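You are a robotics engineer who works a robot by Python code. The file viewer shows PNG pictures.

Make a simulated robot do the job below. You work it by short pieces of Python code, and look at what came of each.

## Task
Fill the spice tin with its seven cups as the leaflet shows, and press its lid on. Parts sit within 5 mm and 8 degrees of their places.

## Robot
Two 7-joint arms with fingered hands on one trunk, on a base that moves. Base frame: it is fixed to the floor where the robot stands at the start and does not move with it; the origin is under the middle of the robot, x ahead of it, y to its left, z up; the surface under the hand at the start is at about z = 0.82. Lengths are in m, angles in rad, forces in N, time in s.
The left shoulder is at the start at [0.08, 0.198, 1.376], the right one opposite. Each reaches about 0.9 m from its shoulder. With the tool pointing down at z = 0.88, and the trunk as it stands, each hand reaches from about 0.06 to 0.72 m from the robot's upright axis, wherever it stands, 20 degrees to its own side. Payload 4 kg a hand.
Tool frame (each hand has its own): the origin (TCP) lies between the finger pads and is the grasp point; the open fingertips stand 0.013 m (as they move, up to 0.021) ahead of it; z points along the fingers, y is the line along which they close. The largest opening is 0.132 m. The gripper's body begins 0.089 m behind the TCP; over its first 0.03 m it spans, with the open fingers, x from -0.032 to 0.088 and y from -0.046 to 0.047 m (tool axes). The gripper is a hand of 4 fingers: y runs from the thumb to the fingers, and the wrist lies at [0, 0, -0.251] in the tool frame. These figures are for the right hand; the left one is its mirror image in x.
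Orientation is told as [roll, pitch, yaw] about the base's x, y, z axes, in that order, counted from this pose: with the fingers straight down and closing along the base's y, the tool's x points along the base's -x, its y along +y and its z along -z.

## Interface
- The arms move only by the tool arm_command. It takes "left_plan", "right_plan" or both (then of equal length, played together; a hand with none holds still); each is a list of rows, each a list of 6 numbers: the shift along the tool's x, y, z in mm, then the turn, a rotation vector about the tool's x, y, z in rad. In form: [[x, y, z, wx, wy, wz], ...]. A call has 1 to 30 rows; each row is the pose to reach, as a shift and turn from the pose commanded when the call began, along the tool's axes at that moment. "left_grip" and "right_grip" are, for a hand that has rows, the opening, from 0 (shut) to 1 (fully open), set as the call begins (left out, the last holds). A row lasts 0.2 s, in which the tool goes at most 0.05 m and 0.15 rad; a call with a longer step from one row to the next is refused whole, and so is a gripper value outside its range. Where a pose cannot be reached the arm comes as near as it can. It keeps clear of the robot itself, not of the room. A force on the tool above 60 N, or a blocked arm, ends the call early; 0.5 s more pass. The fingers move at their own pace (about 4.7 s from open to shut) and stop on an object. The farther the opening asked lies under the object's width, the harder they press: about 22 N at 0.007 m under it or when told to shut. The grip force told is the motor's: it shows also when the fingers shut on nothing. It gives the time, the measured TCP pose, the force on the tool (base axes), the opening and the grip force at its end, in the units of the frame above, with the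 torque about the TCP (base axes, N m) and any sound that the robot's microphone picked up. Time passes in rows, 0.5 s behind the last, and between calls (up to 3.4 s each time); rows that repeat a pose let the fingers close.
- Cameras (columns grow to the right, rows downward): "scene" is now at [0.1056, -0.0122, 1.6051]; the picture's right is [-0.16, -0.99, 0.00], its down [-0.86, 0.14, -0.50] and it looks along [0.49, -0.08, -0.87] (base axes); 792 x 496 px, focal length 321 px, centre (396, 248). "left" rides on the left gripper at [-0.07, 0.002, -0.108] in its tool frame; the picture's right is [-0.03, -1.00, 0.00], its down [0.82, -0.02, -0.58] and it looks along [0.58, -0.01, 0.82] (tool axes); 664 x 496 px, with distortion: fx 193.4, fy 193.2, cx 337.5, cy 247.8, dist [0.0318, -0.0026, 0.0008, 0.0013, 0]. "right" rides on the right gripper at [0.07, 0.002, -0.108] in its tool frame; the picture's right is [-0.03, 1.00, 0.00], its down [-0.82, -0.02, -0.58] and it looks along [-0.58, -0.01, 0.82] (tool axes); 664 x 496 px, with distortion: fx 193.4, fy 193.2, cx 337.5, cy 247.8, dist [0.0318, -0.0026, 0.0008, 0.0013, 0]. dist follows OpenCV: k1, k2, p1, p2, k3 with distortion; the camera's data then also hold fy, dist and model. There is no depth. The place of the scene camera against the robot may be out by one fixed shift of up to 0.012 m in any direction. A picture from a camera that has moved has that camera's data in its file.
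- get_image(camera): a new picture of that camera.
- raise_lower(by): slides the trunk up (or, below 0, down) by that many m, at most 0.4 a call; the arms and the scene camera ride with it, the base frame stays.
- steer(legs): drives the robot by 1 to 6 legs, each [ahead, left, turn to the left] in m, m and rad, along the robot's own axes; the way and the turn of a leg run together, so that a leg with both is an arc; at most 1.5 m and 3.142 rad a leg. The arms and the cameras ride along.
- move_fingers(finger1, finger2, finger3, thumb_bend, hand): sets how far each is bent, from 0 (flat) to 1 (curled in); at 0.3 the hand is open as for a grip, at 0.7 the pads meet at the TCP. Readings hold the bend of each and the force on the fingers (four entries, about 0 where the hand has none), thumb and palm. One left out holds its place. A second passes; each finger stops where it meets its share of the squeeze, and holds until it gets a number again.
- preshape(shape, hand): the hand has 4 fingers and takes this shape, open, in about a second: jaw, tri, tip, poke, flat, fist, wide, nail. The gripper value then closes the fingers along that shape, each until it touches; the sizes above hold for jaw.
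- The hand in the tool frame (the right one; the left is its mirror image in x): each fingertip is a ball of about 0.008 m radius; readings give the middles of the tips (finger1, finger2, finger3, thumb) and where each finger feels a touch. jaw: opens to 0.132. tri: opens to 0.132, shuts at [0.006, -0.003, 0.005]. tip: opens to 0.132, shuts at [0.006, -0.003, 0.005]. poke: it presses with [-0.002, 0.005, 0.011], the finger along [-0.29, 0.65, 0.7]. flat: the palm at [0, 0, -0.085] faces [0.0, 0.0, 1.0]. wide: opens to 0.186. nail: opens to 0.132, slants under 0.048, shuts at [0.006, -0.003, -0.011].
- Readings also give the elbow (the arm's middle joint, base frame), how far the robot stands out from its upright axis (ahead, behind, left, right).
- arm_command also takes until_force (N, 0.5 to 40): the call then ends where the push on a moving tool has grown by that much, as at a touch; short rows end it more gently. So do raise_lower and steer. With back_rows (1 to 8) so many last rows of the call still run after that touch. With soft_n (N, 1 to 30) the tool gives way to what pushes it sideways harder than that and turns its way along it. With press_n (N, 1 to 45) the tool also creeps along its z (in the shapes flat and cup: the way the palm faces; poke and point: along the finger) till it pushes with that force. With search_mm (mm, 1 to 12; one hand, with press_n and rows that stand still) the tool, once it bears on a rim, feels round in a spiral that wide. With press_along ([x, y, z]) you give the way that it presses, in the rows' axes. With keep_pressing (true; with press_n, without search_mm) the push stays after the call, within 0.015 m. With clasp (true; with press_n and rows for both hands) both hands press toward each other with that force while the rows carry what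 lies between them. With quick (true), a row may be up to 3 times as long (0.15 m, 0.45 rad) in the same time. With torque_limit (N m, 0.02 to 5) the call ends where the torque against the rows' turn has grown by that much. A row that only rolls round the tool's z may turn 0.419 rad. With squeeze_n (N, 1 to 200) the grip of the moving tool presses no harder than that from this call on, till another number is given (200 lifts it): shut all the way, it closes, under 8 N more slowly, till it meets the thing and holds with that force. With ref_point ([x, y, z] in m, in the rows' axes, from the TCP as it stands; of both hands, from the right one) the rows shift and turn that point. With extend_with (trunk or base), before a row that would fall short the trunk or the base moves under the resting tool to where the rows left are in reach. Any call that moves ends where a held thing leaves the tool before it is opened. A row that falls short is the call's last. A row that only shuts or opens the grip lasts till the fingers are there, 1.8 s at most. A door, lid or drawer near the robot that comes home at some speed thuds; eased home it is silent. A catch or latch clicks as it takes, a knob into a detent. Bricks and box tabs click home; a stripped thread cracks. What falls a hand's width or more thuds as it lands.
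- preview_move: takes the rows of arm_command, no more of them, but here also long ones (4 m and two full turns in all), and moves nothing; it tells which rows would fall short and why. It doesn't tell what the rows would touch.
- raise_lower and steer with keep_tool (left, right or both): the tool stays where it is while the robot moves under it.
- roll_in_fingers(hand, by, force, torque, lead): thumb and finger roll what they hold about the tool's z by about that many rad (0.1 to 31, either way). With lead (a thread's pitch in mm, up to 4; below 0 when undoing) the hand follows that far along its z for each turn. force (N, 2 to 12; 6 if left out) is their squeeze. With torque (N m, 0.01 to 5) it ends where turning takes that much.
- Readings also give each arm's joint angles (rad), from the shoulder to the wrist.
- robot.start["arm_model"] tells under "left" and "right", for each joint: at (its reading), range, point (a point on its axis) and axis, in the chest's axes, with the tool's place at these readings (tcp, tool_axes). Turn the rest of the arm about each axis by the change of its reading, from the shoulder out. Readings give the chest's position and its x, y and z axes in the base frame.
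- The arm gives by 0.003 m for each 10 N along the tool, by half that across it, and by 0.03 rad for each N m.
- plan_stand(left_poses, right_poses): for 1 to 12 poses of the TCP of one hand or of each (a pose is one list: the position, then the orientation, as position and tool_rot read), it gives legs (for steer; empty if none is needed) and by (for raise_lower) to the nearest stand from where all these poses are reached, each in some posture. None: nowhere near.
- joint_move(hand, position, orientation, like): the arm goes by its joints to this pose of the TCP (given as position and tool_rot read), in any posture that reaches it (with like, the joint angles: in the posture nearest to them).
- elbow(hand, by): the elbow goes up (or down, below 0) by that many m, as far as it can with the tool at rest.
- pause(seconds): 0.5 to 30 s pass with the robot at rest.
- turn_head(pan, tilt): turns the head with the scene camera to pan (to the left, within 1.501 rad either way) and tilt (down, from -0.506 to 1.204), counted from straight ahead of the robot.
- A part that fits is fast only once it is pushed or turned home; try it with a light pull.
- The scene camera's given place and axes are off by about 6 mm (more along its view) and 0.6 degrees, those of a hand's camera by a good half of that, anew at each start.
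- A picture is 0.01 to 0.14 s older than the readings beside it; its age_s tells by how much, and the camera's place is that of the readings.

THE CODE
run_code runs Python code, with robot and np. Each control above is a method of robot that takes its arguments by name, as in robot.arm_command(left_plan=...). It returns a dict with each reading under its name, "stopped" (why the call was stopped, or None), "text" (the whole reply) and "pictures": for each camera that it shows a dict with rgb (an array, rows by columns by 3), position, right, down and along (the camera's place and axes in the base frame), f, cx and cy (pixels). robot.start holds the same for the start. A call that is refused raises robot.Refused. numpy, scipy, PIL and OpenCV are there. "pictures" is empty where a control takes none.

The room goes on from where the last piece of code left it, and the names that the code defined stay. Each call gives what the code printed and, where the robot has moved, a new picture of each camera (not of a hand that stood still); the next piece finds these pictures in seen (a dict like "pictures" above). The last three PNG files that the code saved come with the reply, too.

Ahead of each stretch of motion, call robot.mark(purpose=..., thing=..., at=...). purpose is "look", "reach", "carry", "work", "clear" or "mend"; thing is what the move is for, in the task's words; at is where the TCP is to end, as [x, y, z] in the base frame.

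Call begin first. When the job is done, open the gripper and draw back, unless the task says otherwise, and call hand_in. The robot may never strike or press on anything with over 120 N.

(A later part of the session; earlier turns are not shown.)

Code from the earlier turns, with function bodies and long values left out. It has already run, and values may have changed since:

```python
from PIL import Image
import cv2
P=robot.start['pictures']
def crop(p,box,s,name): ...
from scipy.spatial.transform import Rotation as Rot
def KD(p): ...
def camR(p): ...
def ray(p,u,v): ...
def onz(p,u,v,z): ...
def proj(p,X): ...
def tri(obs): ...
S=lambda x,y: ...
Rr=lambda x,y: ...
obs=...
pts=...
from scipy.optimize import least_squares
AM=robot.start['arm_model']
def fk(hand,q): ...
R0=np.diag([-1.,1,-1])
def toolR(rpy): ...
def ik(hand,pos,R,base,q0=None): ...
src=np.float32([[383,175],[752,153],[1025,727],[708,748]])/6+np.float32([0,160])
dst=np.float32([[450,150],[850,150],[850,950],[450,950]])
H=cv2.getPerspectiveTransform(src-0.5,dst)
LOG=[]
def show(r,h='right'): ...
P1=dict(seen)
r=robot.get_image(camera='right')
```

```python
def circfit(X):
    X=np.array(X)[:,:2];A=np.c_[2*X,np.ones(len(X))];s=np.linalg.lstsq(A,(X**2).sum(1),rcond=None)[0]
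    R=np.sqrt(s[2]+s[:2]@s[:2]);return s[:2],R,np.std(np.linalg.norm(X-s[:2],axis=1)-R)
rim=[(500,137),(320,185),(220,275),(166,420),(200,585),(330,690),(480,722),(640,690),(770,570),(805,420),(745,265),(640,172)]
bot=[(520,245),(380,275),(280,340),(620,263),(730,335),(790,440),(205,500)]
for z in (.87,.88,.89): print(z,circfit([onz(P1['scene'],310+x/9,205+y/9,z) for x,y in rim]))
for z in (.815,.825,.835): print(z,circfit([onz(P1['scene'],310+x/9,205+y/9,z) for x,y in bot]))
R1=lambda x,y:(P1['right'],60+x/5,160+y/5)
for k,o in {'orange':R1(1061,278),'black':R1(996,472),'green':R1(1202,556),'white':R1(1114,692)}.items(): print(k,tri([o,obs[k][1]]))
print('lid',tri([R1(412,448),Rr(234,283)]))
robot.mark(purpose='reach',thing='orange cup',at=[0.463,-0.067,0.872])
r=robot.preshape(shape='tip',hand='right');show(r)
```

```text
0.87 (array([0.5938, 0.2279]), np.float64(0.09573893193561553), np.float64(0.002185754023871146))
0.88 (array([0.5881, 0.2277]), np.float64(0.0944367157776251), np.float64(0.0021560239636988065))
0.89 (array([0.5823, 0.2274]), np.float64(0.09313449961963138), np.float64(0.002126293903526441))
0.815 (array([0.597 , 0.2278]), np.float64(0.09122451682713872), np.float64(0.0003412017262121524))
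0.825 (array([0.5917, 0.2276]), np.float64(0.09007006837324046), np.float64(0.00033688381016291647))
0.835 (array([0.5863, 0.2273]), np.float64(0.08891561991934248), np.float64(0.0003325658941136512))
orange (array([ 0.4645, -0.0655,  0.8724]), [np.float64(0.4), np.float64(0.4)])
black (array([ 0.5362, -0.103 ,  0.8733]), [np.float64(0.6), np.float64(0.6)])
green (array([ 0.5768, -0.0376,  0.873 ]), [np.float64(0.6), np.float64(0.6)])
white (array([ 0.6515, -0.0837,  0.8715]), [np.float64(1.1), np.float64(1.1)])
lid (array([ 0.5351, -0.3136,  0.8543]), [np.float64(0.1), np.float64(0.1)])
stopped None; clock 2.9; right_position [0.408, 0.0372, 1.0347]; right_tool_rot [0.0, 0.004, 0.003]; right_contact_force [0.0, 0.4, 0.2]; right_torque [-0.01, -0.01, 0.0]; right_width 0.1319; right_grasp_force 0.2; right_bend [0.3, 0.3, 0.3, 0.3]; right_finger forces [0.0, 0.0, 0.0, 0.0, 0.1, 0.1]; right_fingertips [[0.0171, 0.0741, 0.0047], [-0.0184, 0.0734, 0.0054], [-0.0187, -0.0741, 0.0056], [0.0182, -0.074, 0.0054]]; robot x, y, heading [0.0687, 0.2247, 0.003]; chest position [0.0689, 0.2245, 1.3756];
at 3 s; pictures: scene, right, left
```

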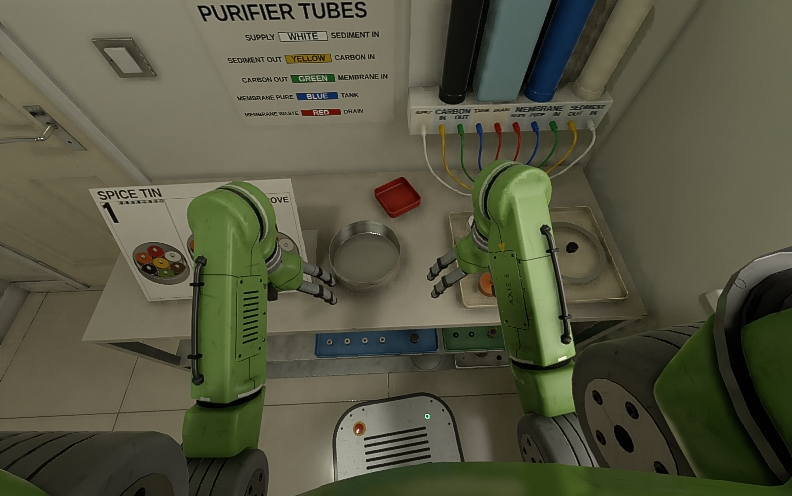

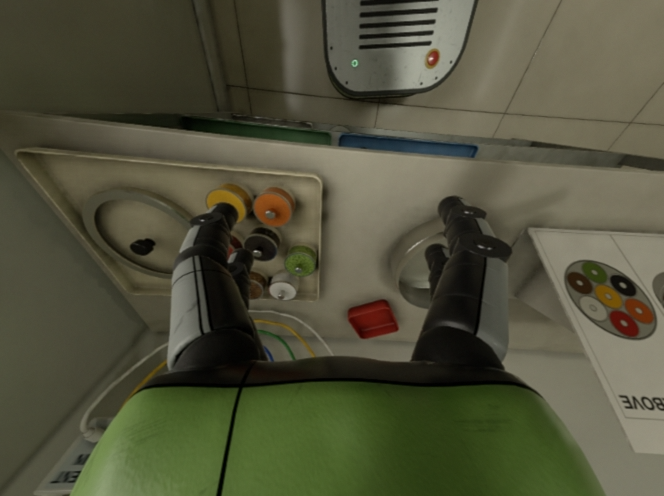

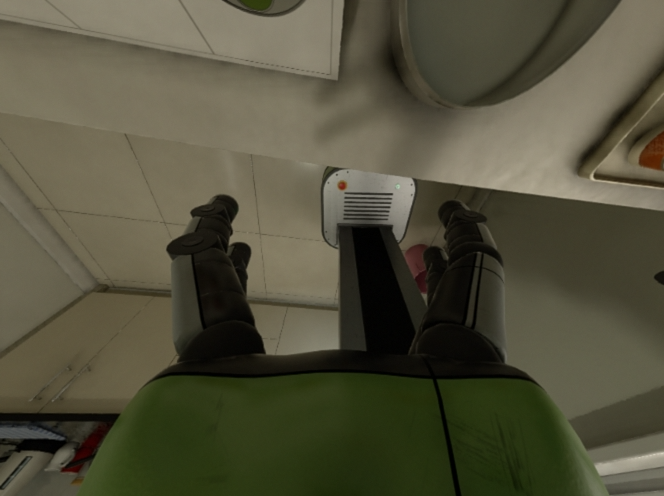

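```python
from scipy.interpolate import CubicSpline
from scipy.spatial.transform import Slerp
P2=dict(seen)
CMD={h:(np.array(r[h+'_position']),toolR(r[h+'_tool_rot'])) for h in ('left','right')}
LAST=r
def rows_for(h,poses):
    p0,Rc=CMD[h]
    return [list(map(float,np.r_[1000*Rc.T@(np.array(p)-p0),Rot.from_matrix(Rc.T@R).as_rotvec()])) for p,R in poses]
def ease(n):
    t=np.arange(1,n+1)/n;return 0.35*t+0.65*(0.5-0.5*np.cos(np.pi*t))
def rounded(W,rad):
    W=[np.array(w,float) for w in W];out=[W[0]]
    for i in range(1,len(W)-1):
        a,b,c=W[i-1],W[i],W[i+1];la,lc=np.linalg.norm(a-b),np.linalg.norm(c-b)
        A=b+(a-b)/la*min(rad,la*(.95 if i==1 else .5));C=b+(c-b)/lc*min(rad,lc*(.95 if i==len(W)-2 else .5))
        for t in np.linspace(0,1,12): out.append((1-t)**2*A+2*t*(1-t)*b+t*t*C)
    out.append(W[-1]);return np.array(out)
def path(h,W,yaw=None,step=0.035,n=None,rad=0.035,R=None,turn=(0,1)):
    p0,Rc=CMD[h];Rt=R if R is not None else (Rc if yaw is None else toolR([0,0,yaw]))
    Q=rounded([p0]+list(W),rad);s=np.r_[0,np.cumsum(np.linalg.norm(np.diff(Q,axis=0),axis=1))]
    ang=np.linalg.norm(Rot.from_matrix(Rc.T@Rt).as_rotvec())
    if n is None: n=int(max(2,np.ceil(1.38*s[-1]/step),np.ceil(1.38*ang/(turn[1]-turn[0])/0.145)))
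    sl=Slerp([0,1],Rot.from_matrix([Rc,Rt]))
    return [(np.array([np.interp(e*s[-1],s,Q[:,k]) for k in range(3)]),sl(np.clip((e-turn[0])/(turn[1]-turn[0]),0,1)).as_matrix()) for e in ease(n)]
def run(right=None,left=None,quiet=False,**kw):
    global LAST
    a={}
    if right is not None:a['right_plan']=rows_for('right',right)
    if left is not None:a['left_plan']=rows_for('left',left)
    r=robot.arm_command(**a,**kw);LAST=r
    for h,ps in (('right',right),('left',left)):
        if ps is None: continue
        if r['stopped'] or 'press_n' in kw or 'soft_n' in kw or np.linalg.norm(np.array(r[h+'_position'])-ps[-1][0])>0.005:
            CMD[h]=(np.array(r[h+'_position']),toolR(r[h+'_tool_rot']));print('(resync)',h)
        else: CMD[h]=(np.array(ps[-1][0]),ps[-1][1])
    LOG.append(r)
    if not quiet: show(r,'right' if right is not None else 'left')
    return r
pl=path('left',[[0.40,0.51,1.06]],yaw=2.15,n=20)
pr=path('right',[[0.475,-0.066,0.94]],yaw=0,n=20)
print(robot.preview_move(left_plan=rows_for('left',pl),right_plan=rows_for('right',pr))['text'])
print('leaflet top right',tri([(P['scene'],185.5,168),(P2['scene'],291,178)]),'bottom right',tri([(P2['right'],529,229),(P2['left'],338,80)]))
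```

```text
left hand would fall short: row 7, 8, 9, 10, 11, 12, 13, 14, 15, 16, 17, 18, 19, 20 (row 7: joint 3, 6 at its end (1 is at the shoulder); short by 0.005 m and 0.07 rad; no clear posture reaches the last pose from here; it does with the base -0.141 m ahead and 0.141 to the left; it does with the tool turned by [0.262, -0.052, 0.0] rad about the base axes; with extend_with the robot looks for a place from which the rows are in reach)
right hand would fall short: row 9, 10, 11, 12, 13, 14, 15, 16, 17, 18, 19, 20 (row 9: the arm would meet the robot's body; short by 0.005 m and 0.0 rad; another posture of the arm reaches the last pose; with extend_with the robot looks for a place from which the rows are in reach)
left fingertips at the last pose, as now bent (base frame): [[0.326, 0.484, 1.055], [0.346, 0.454, 1.055], [0.47, 0.535, 1.055], [0.45, 0.565, 1.055]]
right fingertips at the last pose, as now bent (base frame): [[0.456, 0.007, 0.934], [0.492, 0.007, 0.934], [0.492, -0.141, 0.934], [0.456, -0.141, 0.934]]
leaflet top right (array([0.6738, 0.36  , 1.0848]), [np.float64(0.6), np.float64(0.6)]) bottom right (array([0.5246, 0.3825, 0.8271]), [np.float64(2.8), np.float64(2.8)])
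at 3 s; pictures: scene
```

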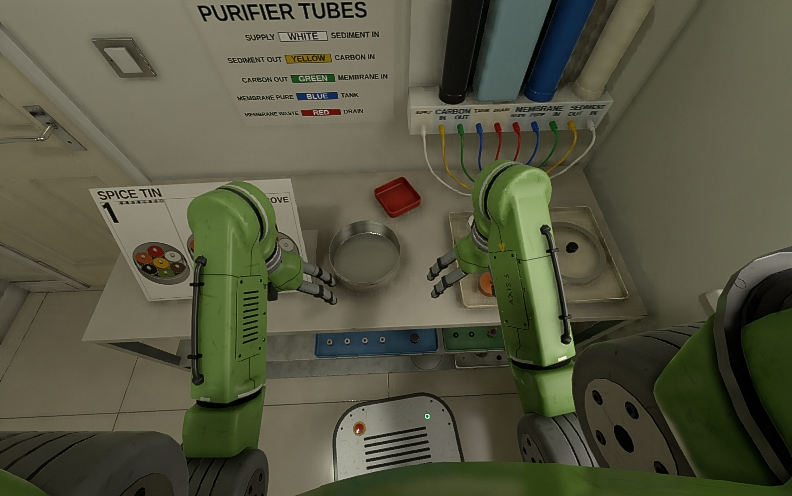

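```python
def prev(h,ps):
    t=robot.preview_move(**{h+'_plan':rows_for(h,ps)})['text'];return t.split('\n')[0]
for W in ([[0.475,-0.066,0.94]],[[0.47,0.02,0.99],[0.475,-0.066,0.94]],[[0.47,0.02,0.98],[0.475,-0.066,0.93],[0.475,-0.066,0.87]],[[0.49,0.02,0.99],[0.483,-0.066,0.94],[0.483,-0.066,0.87]]):
    print(W,prev('right',path('right',W,yaw=0,n=20)))
for W in ([[0.42,0.50,1.03]],[[0.44,0.50,1.02]],[[0.43,0.47,1.03]],[[0.46,0.50,1.04]]):
    print(W,prev('left',path('left',W,yaw=2.1,n=20)))
```

```text
[[0.475, -0.066, 0.94]] right hand would fall short: row 9, 10, 11, 12, 13, 14, 15, 16, 17, 18, 19, 20 (row 9: the arm would meet the robot's body; short by 0.005 m and 0.0 rad; another posture of the arm reaches the last pose; with extend_with the robot looks for a place from which the rows are in reach)
[[0.47, 0.02, 0.99], [0.475, -0.066, 0.94]] every row is in reach
[[0.47, 0.02, 0.98], [0.475, -0.066, 0.93], [0.475, -0.066, 0.87]] every row is in reach
[[0.49, 0.02, 0.99], [0.483, -0.066, 0.94], [0.483, -0.066, 0.87]] every row is in reach
[[0.42, 0.5, 1.03]] left hand would fall short: row 12, 13, 14, 15, 16, 17, 18, 19, 20 (row 12: the arm would meet the robot's body; short by 0.004 m and 0.07 rad; no clear posture reaches the last pose from here; it does with the base 0.0 m ahead and 0.1 to the left; it does with the tool turned by [0.14, -0.227, 0.0] rad about the base axes; with extend_with the robot looks for a place from which the rows are in reach)
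[[0.44, 0.5, 1.02]] left hand would fall short: row 13, 14, 15, 16, 17, 18, 19, 20 (row 13: the arm would meet the robot's body; short by 0.009 m and 0.157 rad; the last pose is in reach with the trunk moved by 0.05 m; with extend_with the robot looks for a place from which the rows are in reach)
[[0.43, 0.47, 1.03]] left hand would fall short: row 16, 17, 18, 19, 20 (row 16: the arm would meet the robot's body; short by 0.005 m and 0.122 rad; no clear posture reaches the last pose from here; it does with the base 0.0 m ahead and 0.1 to the left; it does with the tool turned by [0.14, -0.227, 0.0] rad about the base axes; with extend_with the robot looks for a place from which the rows are in reach)
[[0.46, 0.5, 1.04]] left hand would fall short: row 13, 14, 15, 16, 17, 18, 19, 20 (row 13: the arm would meet the robot's body; short by 0.008 m and 0.122 rad; the last pose is in reach with the trunk moved by 0.05 m; with extend_with the robot looks for a place from which the rows are in reach)
at 3 s; pictures: scene
```

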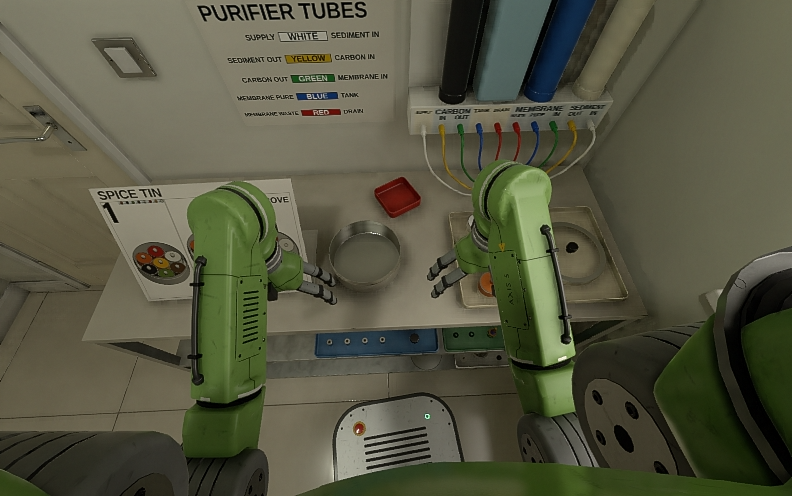

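```python
for W in ([[0.48,0.50,1.04]],[[0.48,0.44,1.04],[0.48,0.53,1.04]],[[0.49,0.52,1.05]],[[0.47,0.48,1.04]],[[0.48,0.44,1.03],[0.47,0.56,1.02]]):
    print(W,prev('left',path('left',W,yaw=1.95,n=20)))
```

```text
[[0.48, 0.5, 1.04]] left hand would fall short: row 13, 14, 15, 16, 17, 18, 19, 20 (row 13: the arm would meet the robot's body; short by 0.004 m and 0.052 rad; another posture of the arm reaches the last pose; with extend_with the robot looks for a place from which the rows are in reach)
[[0.48, 0.44, 1.04], [0.48, 0.53, 1.04]] left hand would fall short: row 12, 13, 14, 15, 16, 17, 18, 19, 20 (row 12: the arm would meet the robot's body; short by 0.004 m and 0.035 rad; another posture of the arm reaches the last pose; with extend_with the robot looks for a place from which the rows are in reach)
[[0.49, 0.52, 1.05]] left hand would fall short: row 10, 11, 12, 13, 14, 15, 16, 17, 18, 19, 20 (row 10: joint 3, 6 at its end (1 is at the shoulder); short by 0.01 m and 0.14 rad; the last pose is in reach with the trunk moved by 0.05 m; with extend_with the robot looks for a place from which the rows are in reach)
[[0.47, 0.48, 1.04]] left hand would fall short: row 15, 16, 17, 18, 19, 20 (row 15: the arm would meet the robot's body; short by 0.004 m and 0.052 rad; the last pose is in reach with the trunk moved by 0.05 m; with extend_with the robot looks for a place from which the rows are in reach)
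[[0.48, 0.44, 1.03], [0.47, 0.56, 1.02]] left hand would fall short: row 11, 12, 13, 14, 15, 16, 17, 18, 19, 20 (row 11: the arm would meet the robot's body; short by 0.009 m and 0.087 rad; another posture of the arm reaches the last pose; with extend_with the robot looks for a place from which the rows are in reach)
at 3 s; pictures: scene
```

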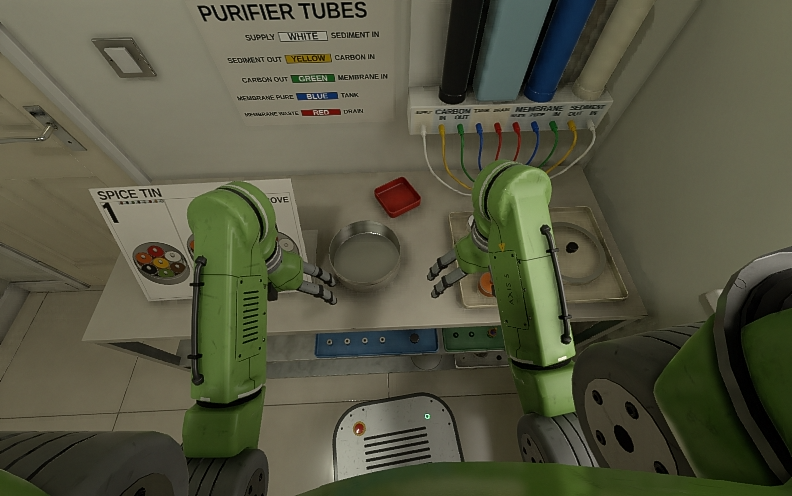

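```python
for W in ([[0.47,0.40,0.99],[0.46,0.52,0.96]],[[0.47,0.40,0.99],[0.46,0.52,0.98]],[[0.46,0.40,0.99],[0.44,0.52,0.96]],[[0.46,0.50,0.97]],[[0.47,0.40,1.0],[0.47,0.50,0.99]]):
    print(W,prev('left',path('left',W,yaw=2.0,n=20)))
```

```text
[[0.47, 0.4, 0.99], [0.46, 0.52, 0.96]] every row is in reach
[[0.47, 0.4, 0.99], [0.46, 0.52, 0.98]] every row is in reach
[[0.46, 0.4, 0.99], [0.44, 0.52, 0.96]] every row is in reach
[[0.46, 0.5, 0.97]] left hand would fall short: row 13, 14, 15, 16, 17, 18, 19, 20 (row 13: the arm would meet the robot's body; short by 0.004 m and 0.07 rad; another posture of the arm reaches the last pose; with extend_with the robot looks for a place from which the rows are in reach)
[[0.47, 0.4, 1.0], [0.47, 0.5, 0.99]] every row is in reach
at 3 s; pictures: scene
```

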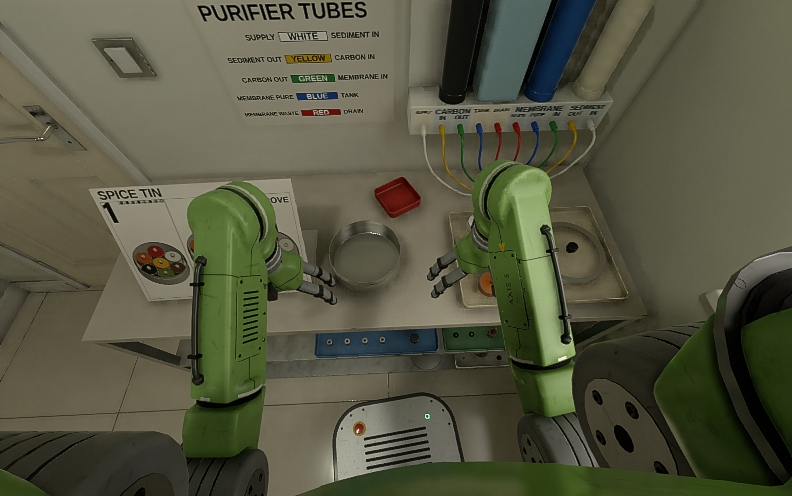

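```python
pl=path('left',[[0.47,0.40,0.99],[0.46,0.52,0.98]],yaw=2.0,n=20)
pr=path('right',[[0.48,0.02,0.99],[0.478,-0.066,0.935]],yaw=0,n=20)
t=robot.preview_move(left_plan=rows_for('left',pl),right_plan=rows_for('right',pr))['text'];print(t)
if 'fall short' not in t:
    robot.mark(purpose='reach',thing='orange cup',at=[0.478,-0.066,0.935])
    r=run(right=pr,left=pl,right_grip=0.28);show(r,'left')
```

```text
every row is in reach
left fingertips at the last pose, as now bent (base frame): [[0.383, 0.505, 0.975], [0.398, 0.472, 0.975], [0.533, 0.534, 0.975], [0.518, 0.567, 0.975]]
right fingertips at the last pose, as now bent (base frame): [[0.459, 0.007, 0.929], [0.495, 0.007, 0.929], [0.495, -0.141, 0.929], [0.459, -0.141, 0.929]]
stopped None; clock 8.0; right_position [0.4787, -0.0677, 0.9343]; right_tool_rot [0.0, 0.004, 0.003]; right_contact_force [-0.1, 1.4, 0.5]; right_torque [-0.05, 0.0, 0.02]; right_width 0.0359; right_grasp_force 0.0; right_bend [0.59, 0.59, 0.59, 0.59]; right_finger forces [0.0, 0.0, 0.0, 0.0, 0.0, 0.0]; right_fingertips [[0.0181, 0.0265, 0.005], [-0.0179, 0.0269, 0.0048], [-0.0175, -0.0263, 0.0057], [0.0183, -0.0264, 0.0051]]; robot x, y, heading [0.0687, 0.2247, 0.003]; chest position [0.0693, 0.2253, 1.3785]; 
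  + left joints allow a turn about the tool's z of [0.0, -4.014]
  + right joints allow a turn about the tool's z of [2.967, -1.571]
stopped None; clock 8.0; left_position [0.4574, 0.5186, 0.9801]; left_tool_rot [0.003, 0.004, 2.004]; left_contact_force [-0.4, -0.3, 0.5]; left_torque [-0.02, -0.01, 0.01]; left_width 0.1318; left_grasp_force 0.1; left_bend [0.3, 0.3, 0.3, 0.3]; left_finger forces [0.0, 0.1, 0.0, 0.0, 0.0, 0.0]; left_fingertips [[-0.0183, 0.0741, 0.0052], [0.0186, 0.074, 0.0059], [0.0185, -0.0722, 0.0054], [-0.0174, -0.0743, 0.0054]]; robot x, y, heading [0.0687, 0.2247, 0.003]; chest position [0.0693, 0.2253, 1.3785]; 
  + left joints allow a turn about the tool's z of [0.0, -4.014]
  + right joints allow a turn about the tool's z of [2.967, -1.571]
at 8 s; pictures: scene, right, left
```

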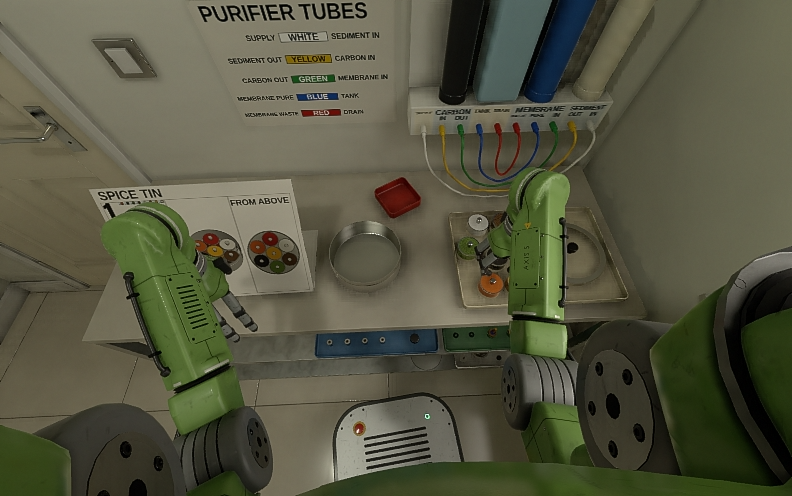

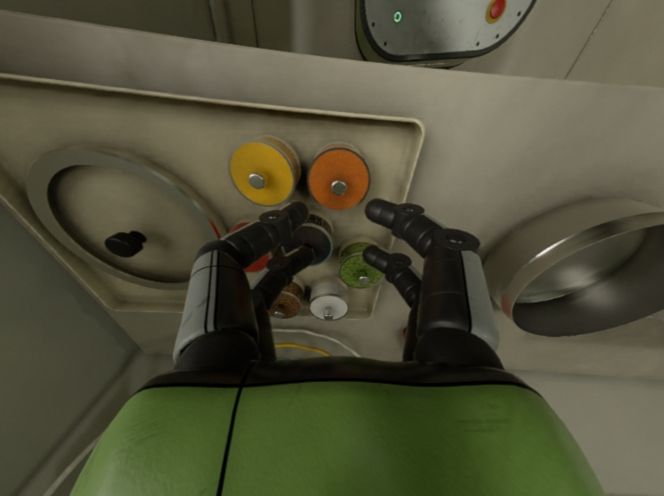

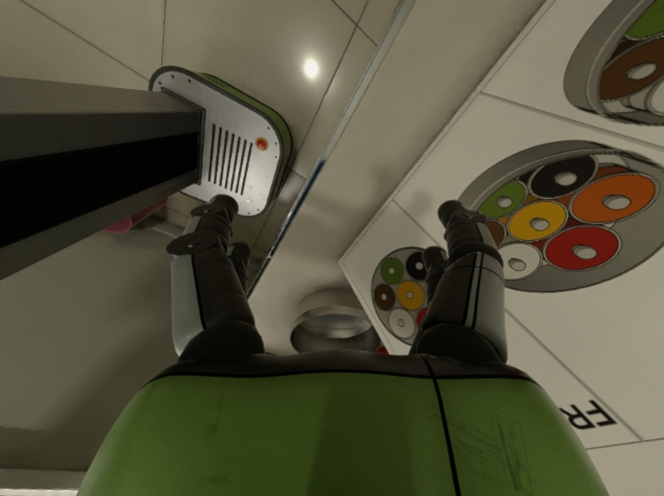

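```python
def grab(cam,n=4):
    ps=[robot.get_image(camera=cam)['pictures'][cam] for _ in range(n)]
    p=dict(ps[-1]);p['rgb']=np.clip(np.mean([q['rgb'].astype(float) for q in ps],0)+.5,0,255).astype(np.uint8)
    p['diff']=float(np.abs(ps[0]['rgb'].astype(float)-ps[-1]['rgb']).mean());return p
P3=dict(seen)
g=grab('right');print(g['diff'],g['position'],P3['right']['position'],g['along'],P3['right']['along'], r['pictures'].keys())
def circ(c,R,z,n=90,a0=0,a1=2*np.pi):
    a=np.linspace(a0,a1,n,endpoint=False);return np.c_[c[0]+R*np.cos(a),c[1]+R*np.sin(a),np.full(n,z)]
def overlay(p,box,s,sets,name,gain=1.0,rad=1):
    im=np.array(Image.fromarray(p['rgb']).crop(box).resize((int((box[2]-box[0])*s),int((box[3]-box[1])*s)),Image.BICUBIC))
    im=np.clip(255*(im/255.)**(1/gain),0,255).astype(np.uint8)
    cols=[(0,255,255),(255,0,255),(0,255,0),(255,255,0),(255,0,0),(0,100,255)]
    for i,X in enumerate(sets):
        X=np.atleast_2d(X)
        if X.size==0: continue
        U=proj(p,X) if X.shape[1]==3 else X
        for u,v in U:
            if abs(u)<5e3 and abs(v)<5e3: cv2.circle(im,(int((u-box[0])*s),int((v-box[1])*s)),rad,cols[i%6],-1)
    Image.fromarray(im).save(name)
def balls(p,r,h='right',rad=0.008):
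    T=np.array(r[h+'_position'])+np.array(r[h+'_fingertips'])@toolR(r[h+'_tool_rot']).T;out=[]
    for t in T:
        d=t-p['position'];d/=np.linalg.norm(d);a=np.cross(d,[0,1,0.1]);a/=np.linalg.norm(a);b=np.cross(d,a)
        out+=[t+rad*(a*np.cos(x)+b*np.sin(x)) for x in np.linspace(0,6.28,30)]
    return np.array(out)
overlay(P3['right'],(220,125,430,330),5,[balls(P3['right'],r)],'a.png',1.5)
crop(P3['right'],(470,180,664,350),6,'b.png')
crop(P3['left'],(270,230,440,365),7,'c.png')
```

```text
8.546080491320119 [ 0.4081 -0.0663  1.0422] [ 0.4081 -0.0663  1.0422] [ 0.5761 -0.013  -0.8173] [ 0.5761 -0.013  -0.8173] dict_keys([])
at 8 s; pictures: a.png, b.png, c.png
```

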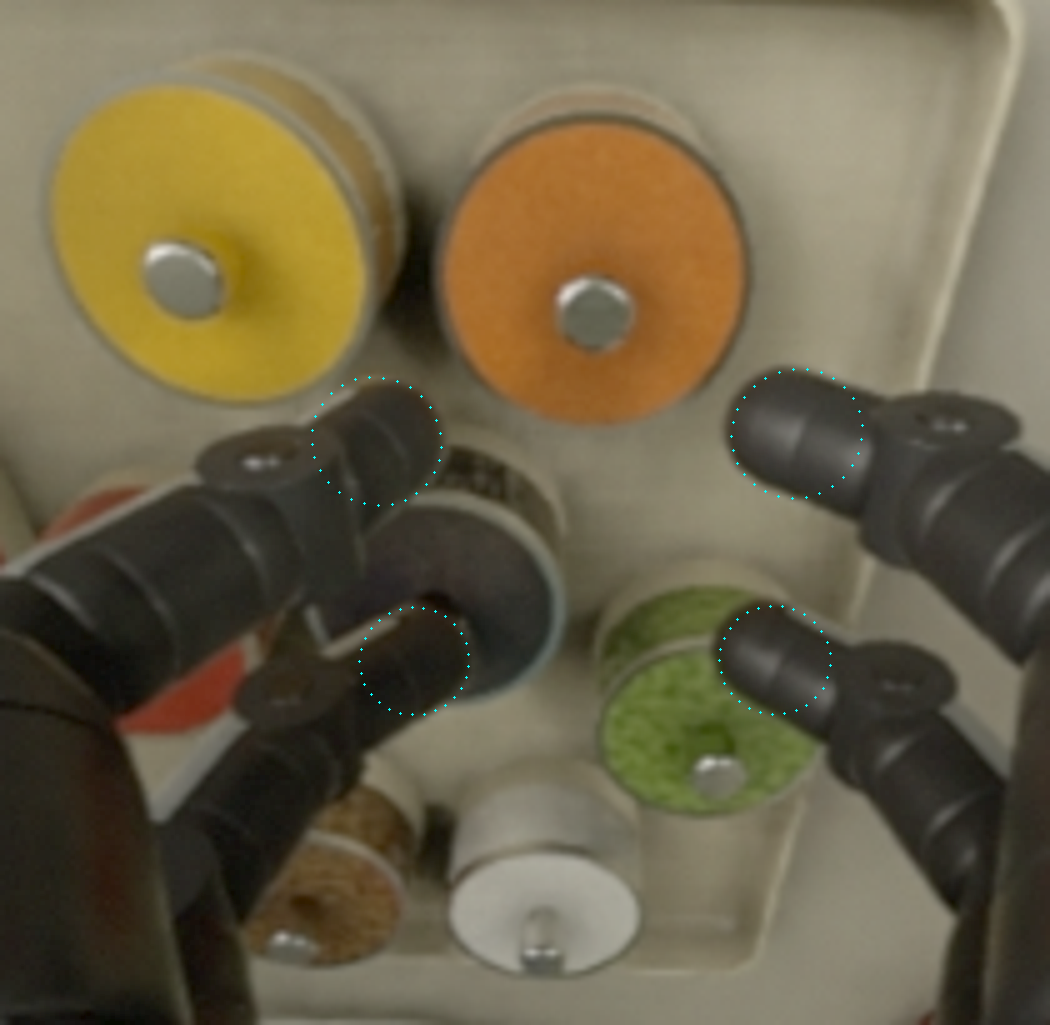

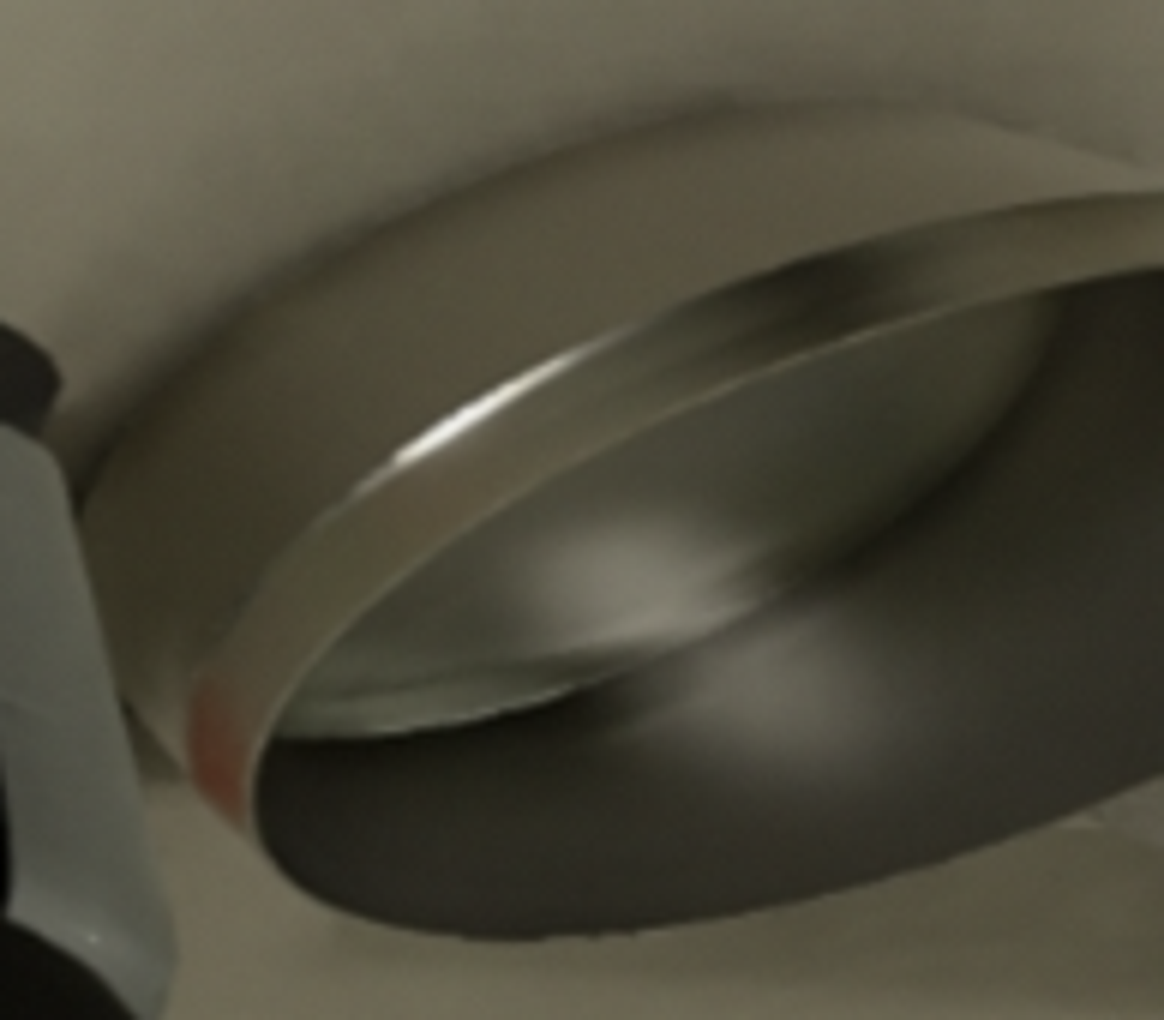

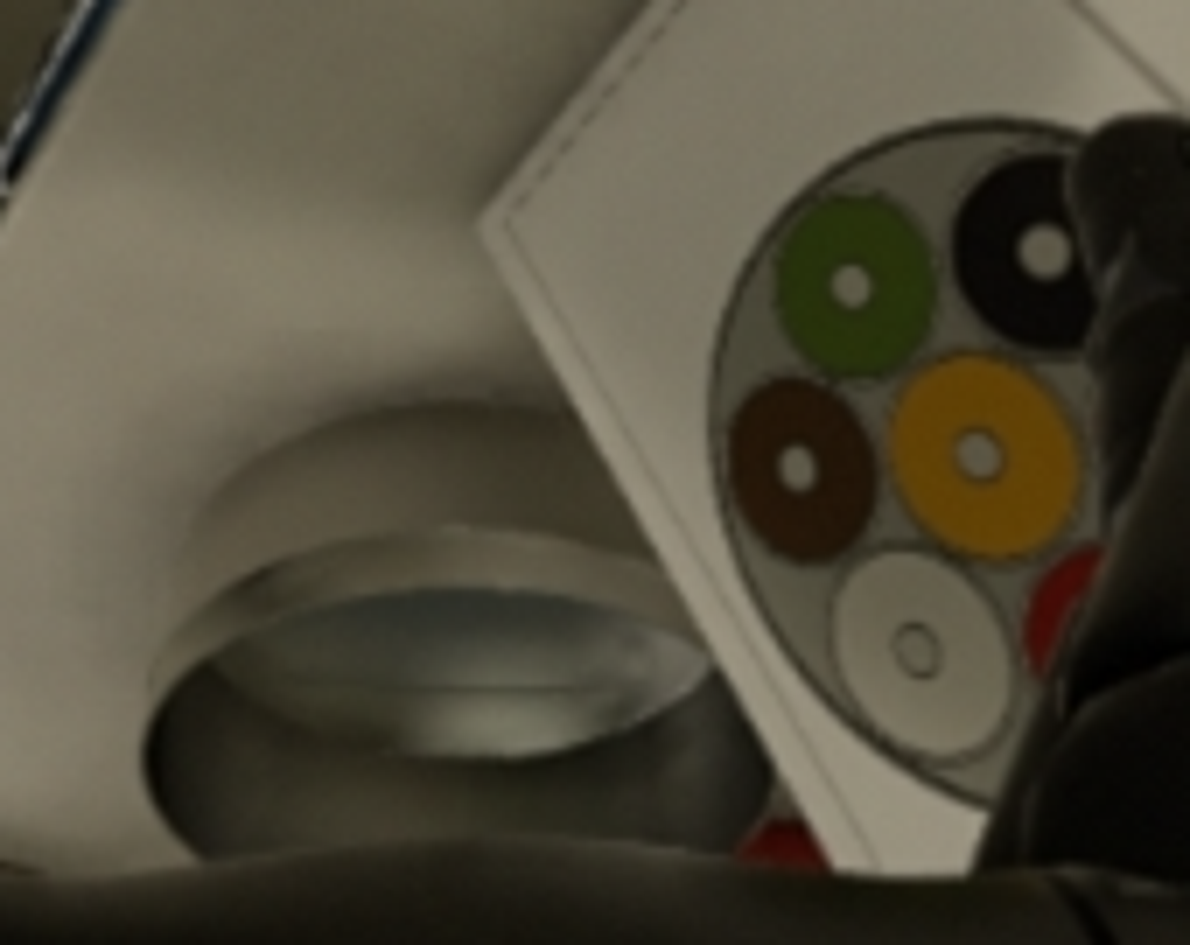

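```python
from scipy.ndimage import map_coordinates, gaussian_filter
def samp(im,U):
    return np.stack([map_coordinates(im[...,c],[U[...,1]-.5,U[...,0]-.5],order=1,mode='nearest') for c in range(im.shape[2])],-1)
def edges(p,c,R,z,w=3,n=72,mode='rgb',thr=0,a0=0,a1=2*np.pi,sign=0):
    im=p['rgb'].astype(float)
    if mode=='lab': im=cv2.cvtColor(p['rgb'].astype(np.float32)/255,cv2.COLOR_RGB2Lab)[...,1:].astype(float)
    if mode=='gray': im=im.mean(2,keepdims=True)
    im=gaussian_filter(im,(0.6,0.6,0))
    U=proj(p,circ(c,R,z,n,a0,a1));U2=proj(p,circ(c,R,z,n,a0+.01,a1+.01));Uo=proj(p,circ(c,R+.001,z,n,a0,a1))
    T=U2-U;T/=np.linalg.norm(T,axis=1)[:,None];N=np.c_[T[:,1],-T[:,0]];N*=np.sign(((Uo-U)*N).sum(1))[:,None]
    s=np.arange(-w,w+.01,.1);out=[]
    for u,nn,t in zip(U,N,T):
        if not(4<u[0]<im.shape[1]-4 and 4<u[1]<im.shape[0]-4): continue
        Q=u+s[:,None,None]*nn+np.array([-1,0,1])[None,:,None]*t
        d=(samp(im,Q+.6*nn)-samp(im,Q-.6*nn)).mean(1)
        g=np.linalg.norm(d,axis=-1) if sign==0 else sign*d.mean(-1)
        i=g.argmax()
        if 0<i<len(s)-1 and g[i]>thr: out.append(u+s[i]*nn)
    return np.array(out).reshape(-1,2)
def onzs(p,U,z):
    K,D=KD(p);x=cv2.undistortPointsIter(np.array(U,float).reshape(-1,1,2),K,D,None,None,(3,50,1e-9))[:,0]
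    d=np.c_[x,np.ones(len(x))]@camR(p).T;o=np.array(p['position']);return o+d*((z-o[2])/d[:,2])[:,None]
R3=lambda x,y:(P3['right'],220+x/5,125+y/5)
k3={'orange':R3(595,314),'yellow':R3(184,279),'green':R3(719,776),'white':R3(542,962),'brown':R3(291,949)}
KN={}
for k,o in k3.items():
    X,e=tri([o,obs[k][1]]);KN[k]=X;print(k,X,e,onz(*o,0.874),onz(*obs[k][1],0.874))
for k,views in (('orange',[P['right'],P2['right'],P3['right']]),('yellow',[P['right'],P3['right']])):
    x=np.r_[KN[k][:2],0.027,0.858]
    for it in range(3):
        E=[edges(p,x[:2],x[2],x[3],mode='lab',thr=3) for p in views]
        f=lambda x:np.concatenate([np.linalg.norm(onzs(p,e,x[3])[:,:2]-x[:2],axis=1)-x[2] for p,e in zip(views,E)])*1000
        s=least_squares(f,x,loss='soft_l1',f_scale=.4,x_scale=.001);x=s.x
    print(k,x,np.median(np.abs(s.fun)),[circfit(onzs(p,e,x[3])) for p,e in zip(views,E)])
print('knob dia',np.linalg.norm(onz(*R3(556,314),.874)-onz(*R3(634,314),.874)),'cup dia',np.linalg.norm(onz(*R3(434,270),x[3])-onz(*R3(752,270),x[3])))
rim3=np.array([(1160,268),(1000,300),(800,362),(600,447),(420,560),(300,680),(258,790),(300,890),(400,927),(520,938),(700,920),(900,872),(1160,778)])/6+[470,180]
rim0=np.array([(1268,300),(1030,442),(1180,258),(1000,305),(935,410),(1200,385),(1100,265)])/3+[200,180]
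fl3=np.array([(300,737),(400,735),(550,700),(700,640),(850,555),(1000,420),(1050,330)])/6+[470,180]
for z in (.87,.875,.88,.885,.89): print(z,circfit(onzs(P3['right'],rim3,z)),circfit(onzs(P['right'],rim0,z)))
for z in (.815,.82,.825): print(z,circfit(onzs(P3['right'],fl3,z)))
c=KN['yellow'];overlay(P3['right'],(220,125,430,330),5,[circ(x[:2],.029,x[3]),circ(x[:2],.029,.822),circ(x[:2],.0065,.874,20)],'a.png',1.5)
crop(P3['left'],(450,125,664,300),6,'c.png')
```

```text
orange [ 0.4626 -0.0663  0.8742] [np.float64(0.0), np.float64(0.0)] [ 0.4627 -0.0663  0.874 ] [ 0.4628 -0.0663  0.874 ]
yellow [ 0.4551 -0.1358  0.8743] [np.float64(0.3), np.float64(0.3)] [ 0.4554 -0.1361  0.874 ] [ 0.455  -0.1356  0.874 ]
green [ 0.5746 -0.0384  0.8744] [np.float64(0.1), np.float64(0.1)] [ 0.5751 -0.0384  0.874 ] [ 0.5748 -0.0382  0.874 ]
white [ 0.6473 -0.0845  0.8735] [np.float64(0.3), np.float64(0.3)] [ 0.6472 -0.0845  0.874 ] [ 0.646  -0.0849  0.874 ]
brown [ 0.6391 -0.1541  0.8749] [np.float64(0.5), np.float64(0.5)] [ 0.6395 -0.1543  0.874 ] [ 0.6413 -0.1539  0.874 ]
orange [ 0.4627 -0.0662  0.0266  0.8617] 0.7069264078486542 [(array([ 0.4623, -0.0663]), np.float64(0.026130771272391114), np.float64(0.0002795373062040705)), (array([ 0.4645, -0.0658]), np.float64(0.026876004749336452), np.float64(0.00018847036990824964)), (array([ 0.4619, -0.0665]), np.float64(0.027076028738344568), np.float64(0.00015750781232413424))]
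yellow [ 0.4555 -0.1355  0.027   0.8616] 0.19325208151430018 [(array([ 0.4557, -0.1356]), np.float64(0.026815761579765784), np.float64(0.0002750064839117754)), (array([ 0.4554, -0.1353]), np.float64(0.027070844934669838), np.float64(9.115935578762694e-05))]
knob dia 0.01358815935130075 cup dia 0.0578822037596859
0.87 (array([0.6032, 0.2553]), np.float64(0.0962786346232464), np.float64(0.0006979189745880889)) (array([0.6019, 0.2551]), np.float64(0.09291053251582777), np.float64(0.003149793188404239))
0.875 (array([0.5975, 0.246 ]), np.float64(0.09348308774103974), np.float64(0.0006776541959995731)) (array([0.5958, 0.247 ]), np.float64(0.09120010297761308), np.float64(0.0030918073049652954))
0.88 (array([0.5919, 0.2367]), np.float64(0.09068754085883296), np.float64(0.0006573894174110626)) (array([0.5897, 0.2389]), np.float64(0.08948967343939683), np.float64(0.003033821421526327))
0.885 (array([0.5862, 0.2273]), np.float64(0.08789199397662321), np.float64(0.00063712463882259)) (array([0.5835, 0.2307]), np.float64(0.08777924390118212), np.float64(0.0029758355380873533))
0.89 (array([0.5805, 0.218 ]), np.float64(0.08509644709441443), np.float64(0.0006168598602340714)) (array([0.5774, 0.2226]), np.float64(0.08606881436296837), np.float64(0.002917849654648433))
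0.815 (array([0.6004, 0.2475]), np.float64(0.09157016066123784), np.float64(0.0005075807326535755))
0.82 (array([0.5961, 0.2406]), np.float64(0.08955497226640438), np.float64(0.0004964103820230119))
0.825 (array([0.5919, 0.2337]), np.float64(0.08753978387156294), np.float64(0.00048524003139246026))
at 8 s; pictures: a.png, c.png
```

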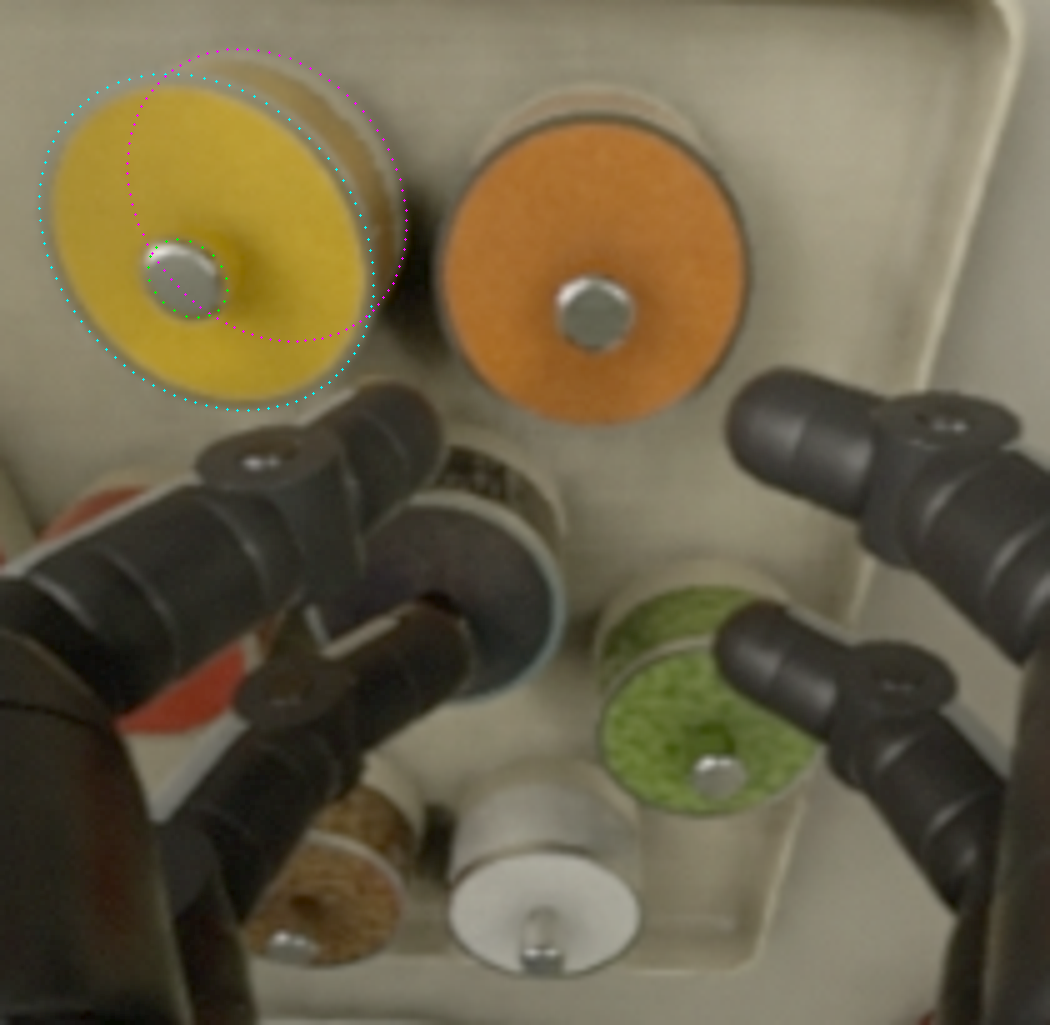

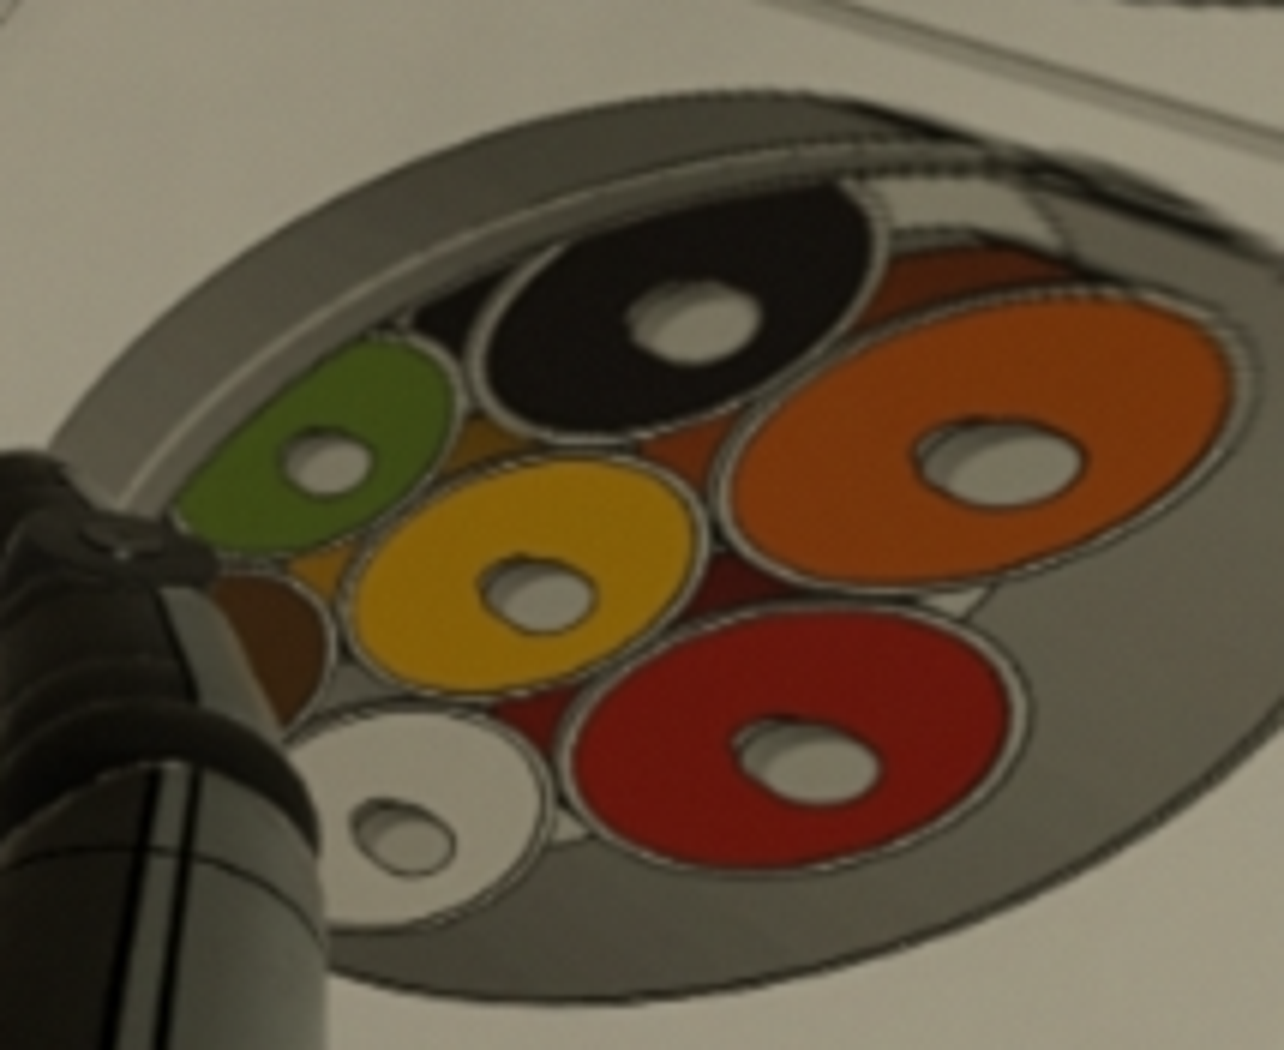

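```python
def tool_pt(p,r,u,v,x):
    o,d=ray(p,u,v);Rm=toolR(r['right_tool_rot']);o=Rm.T@(o-r['right_position']);d=Rm.T@d;return o+d*(x-o[0])/d[0]
print(tool_pt(P3['right'],r,409,209.4,.029),tool_pt(P3['right'],r,272,217,.029),tool_pt(P3['right'],r,424,210,.029),tool_pt(P3['right'],r,457,240,.031),tool_pt(P3['right'],r,480,243,.031))
print('leaflet corner',tri([(P2['right'],529,229),Rr(1296,226),(P3['left'],338,262)]))
KN['black']=onz(*obs['black'][1],.874);KN['red']=onz(*obs['red'][1],.874);print(KN)
```

```text
[ 0.029   0.0367 -0.0161] [ 0.029  -0.0316 -0.0213] [ 0.029   0.0437 -0.0173] [ 0.031   0.0441 -0.0478] [ 0.031   0.0508 -0.05  ]
leaflet corner (array([0.5271, 0.385 , 0.8213]), [np.float64(3.2), np.float64(1.4), np.float64(3.5)])
{'orange': array([ 0.4626, -0.0663,  0.8742]), 'yellow': array([ 0.4551, -0.1358,  0.8743]), 'green': array([ 0.5746, -0.0384,  0.8744]), 'white': array([ 0.6473, -0.0845,  0.8735]), 'brown': array([ 0.6391, -0.1541,  0.8749]), 'black': array([ 0.5346, -0.1032,  0.874 ]), 'red': array([ 0.5438, -0.1782,  0.874 ])}
at 8 s; pictures: none, as the robot has not moved
```

```python
def tcp_for(xy,yaw,pair,z):
    # pair +1: tool x=+0.018 (camera side); -1: far pair
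    return np.r_[np.array(xy[:2])+pair*0.018*np.array([np.cos(yaw),np.sin(yaw)]),z]
def pinch(r,pair):
    T=np.array(r['right_fingertips']);m=(T[0]+T[3])/2 if pair>0 else (T[1]+T[2])/2
    return np.array(r['right_position'])+toolR(r['right_tool_rot'])@np.array([pair*0.018,m[1],0.005])
yaw,pair=0.6,-1
tg=tcp_for(KN['orange'],yaw,pair,0.897)
ps=path('right',[tg+[0,0,.015],tg],yaw=yaw,n=7);print(prev('right',ps))
robot.mark(purpose='reach',thing='orange cup',at=tg.tolist())
r=run(right=ps,right_grip=0.2);print(tg,pinch(r,pair),r['right_joint angles'])
```

```text
every row is in reach
stopped None; clock 9.9; right_position [0.4494, -0.0763, 0.8957]; right_tool_rot [-0.003, -0.004, 0.599]; right_contact_force [0.4, 0.4, 0.0]; right_torque [-0.01, -0.01, -0.01]; right_width 0.0257; right_grasp_force 0.1; right_bend [0.63, 0.63, 0.62, 0.62]; right_finger forces [0.0, 0.1, 0.0, 0.1, 0.0, 0.0]; right_fingertips [[0.0174, 0.0193, 0.005], [-0.0183, 0.0198, 0.0056], [-0.0179, -0.0214, 0.0047], [0.0174, -0.021, 0.0049]]; robot x, y, heading [0.0687, 0.2247, 0.003]; chest position [0.0693, 0.2252, 1.3785]; 
  + right joints allow a turn about the tool's z of [3.491, -0.349]
[ 0.4478 -0.0765  0.897 ] [ 0.4647 -0.0668  0.8908] [0.344, -0.7, 1.241, 1.223, 2.37, 2.194, -0.141]
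at 10 s; pictures: scene, right
```

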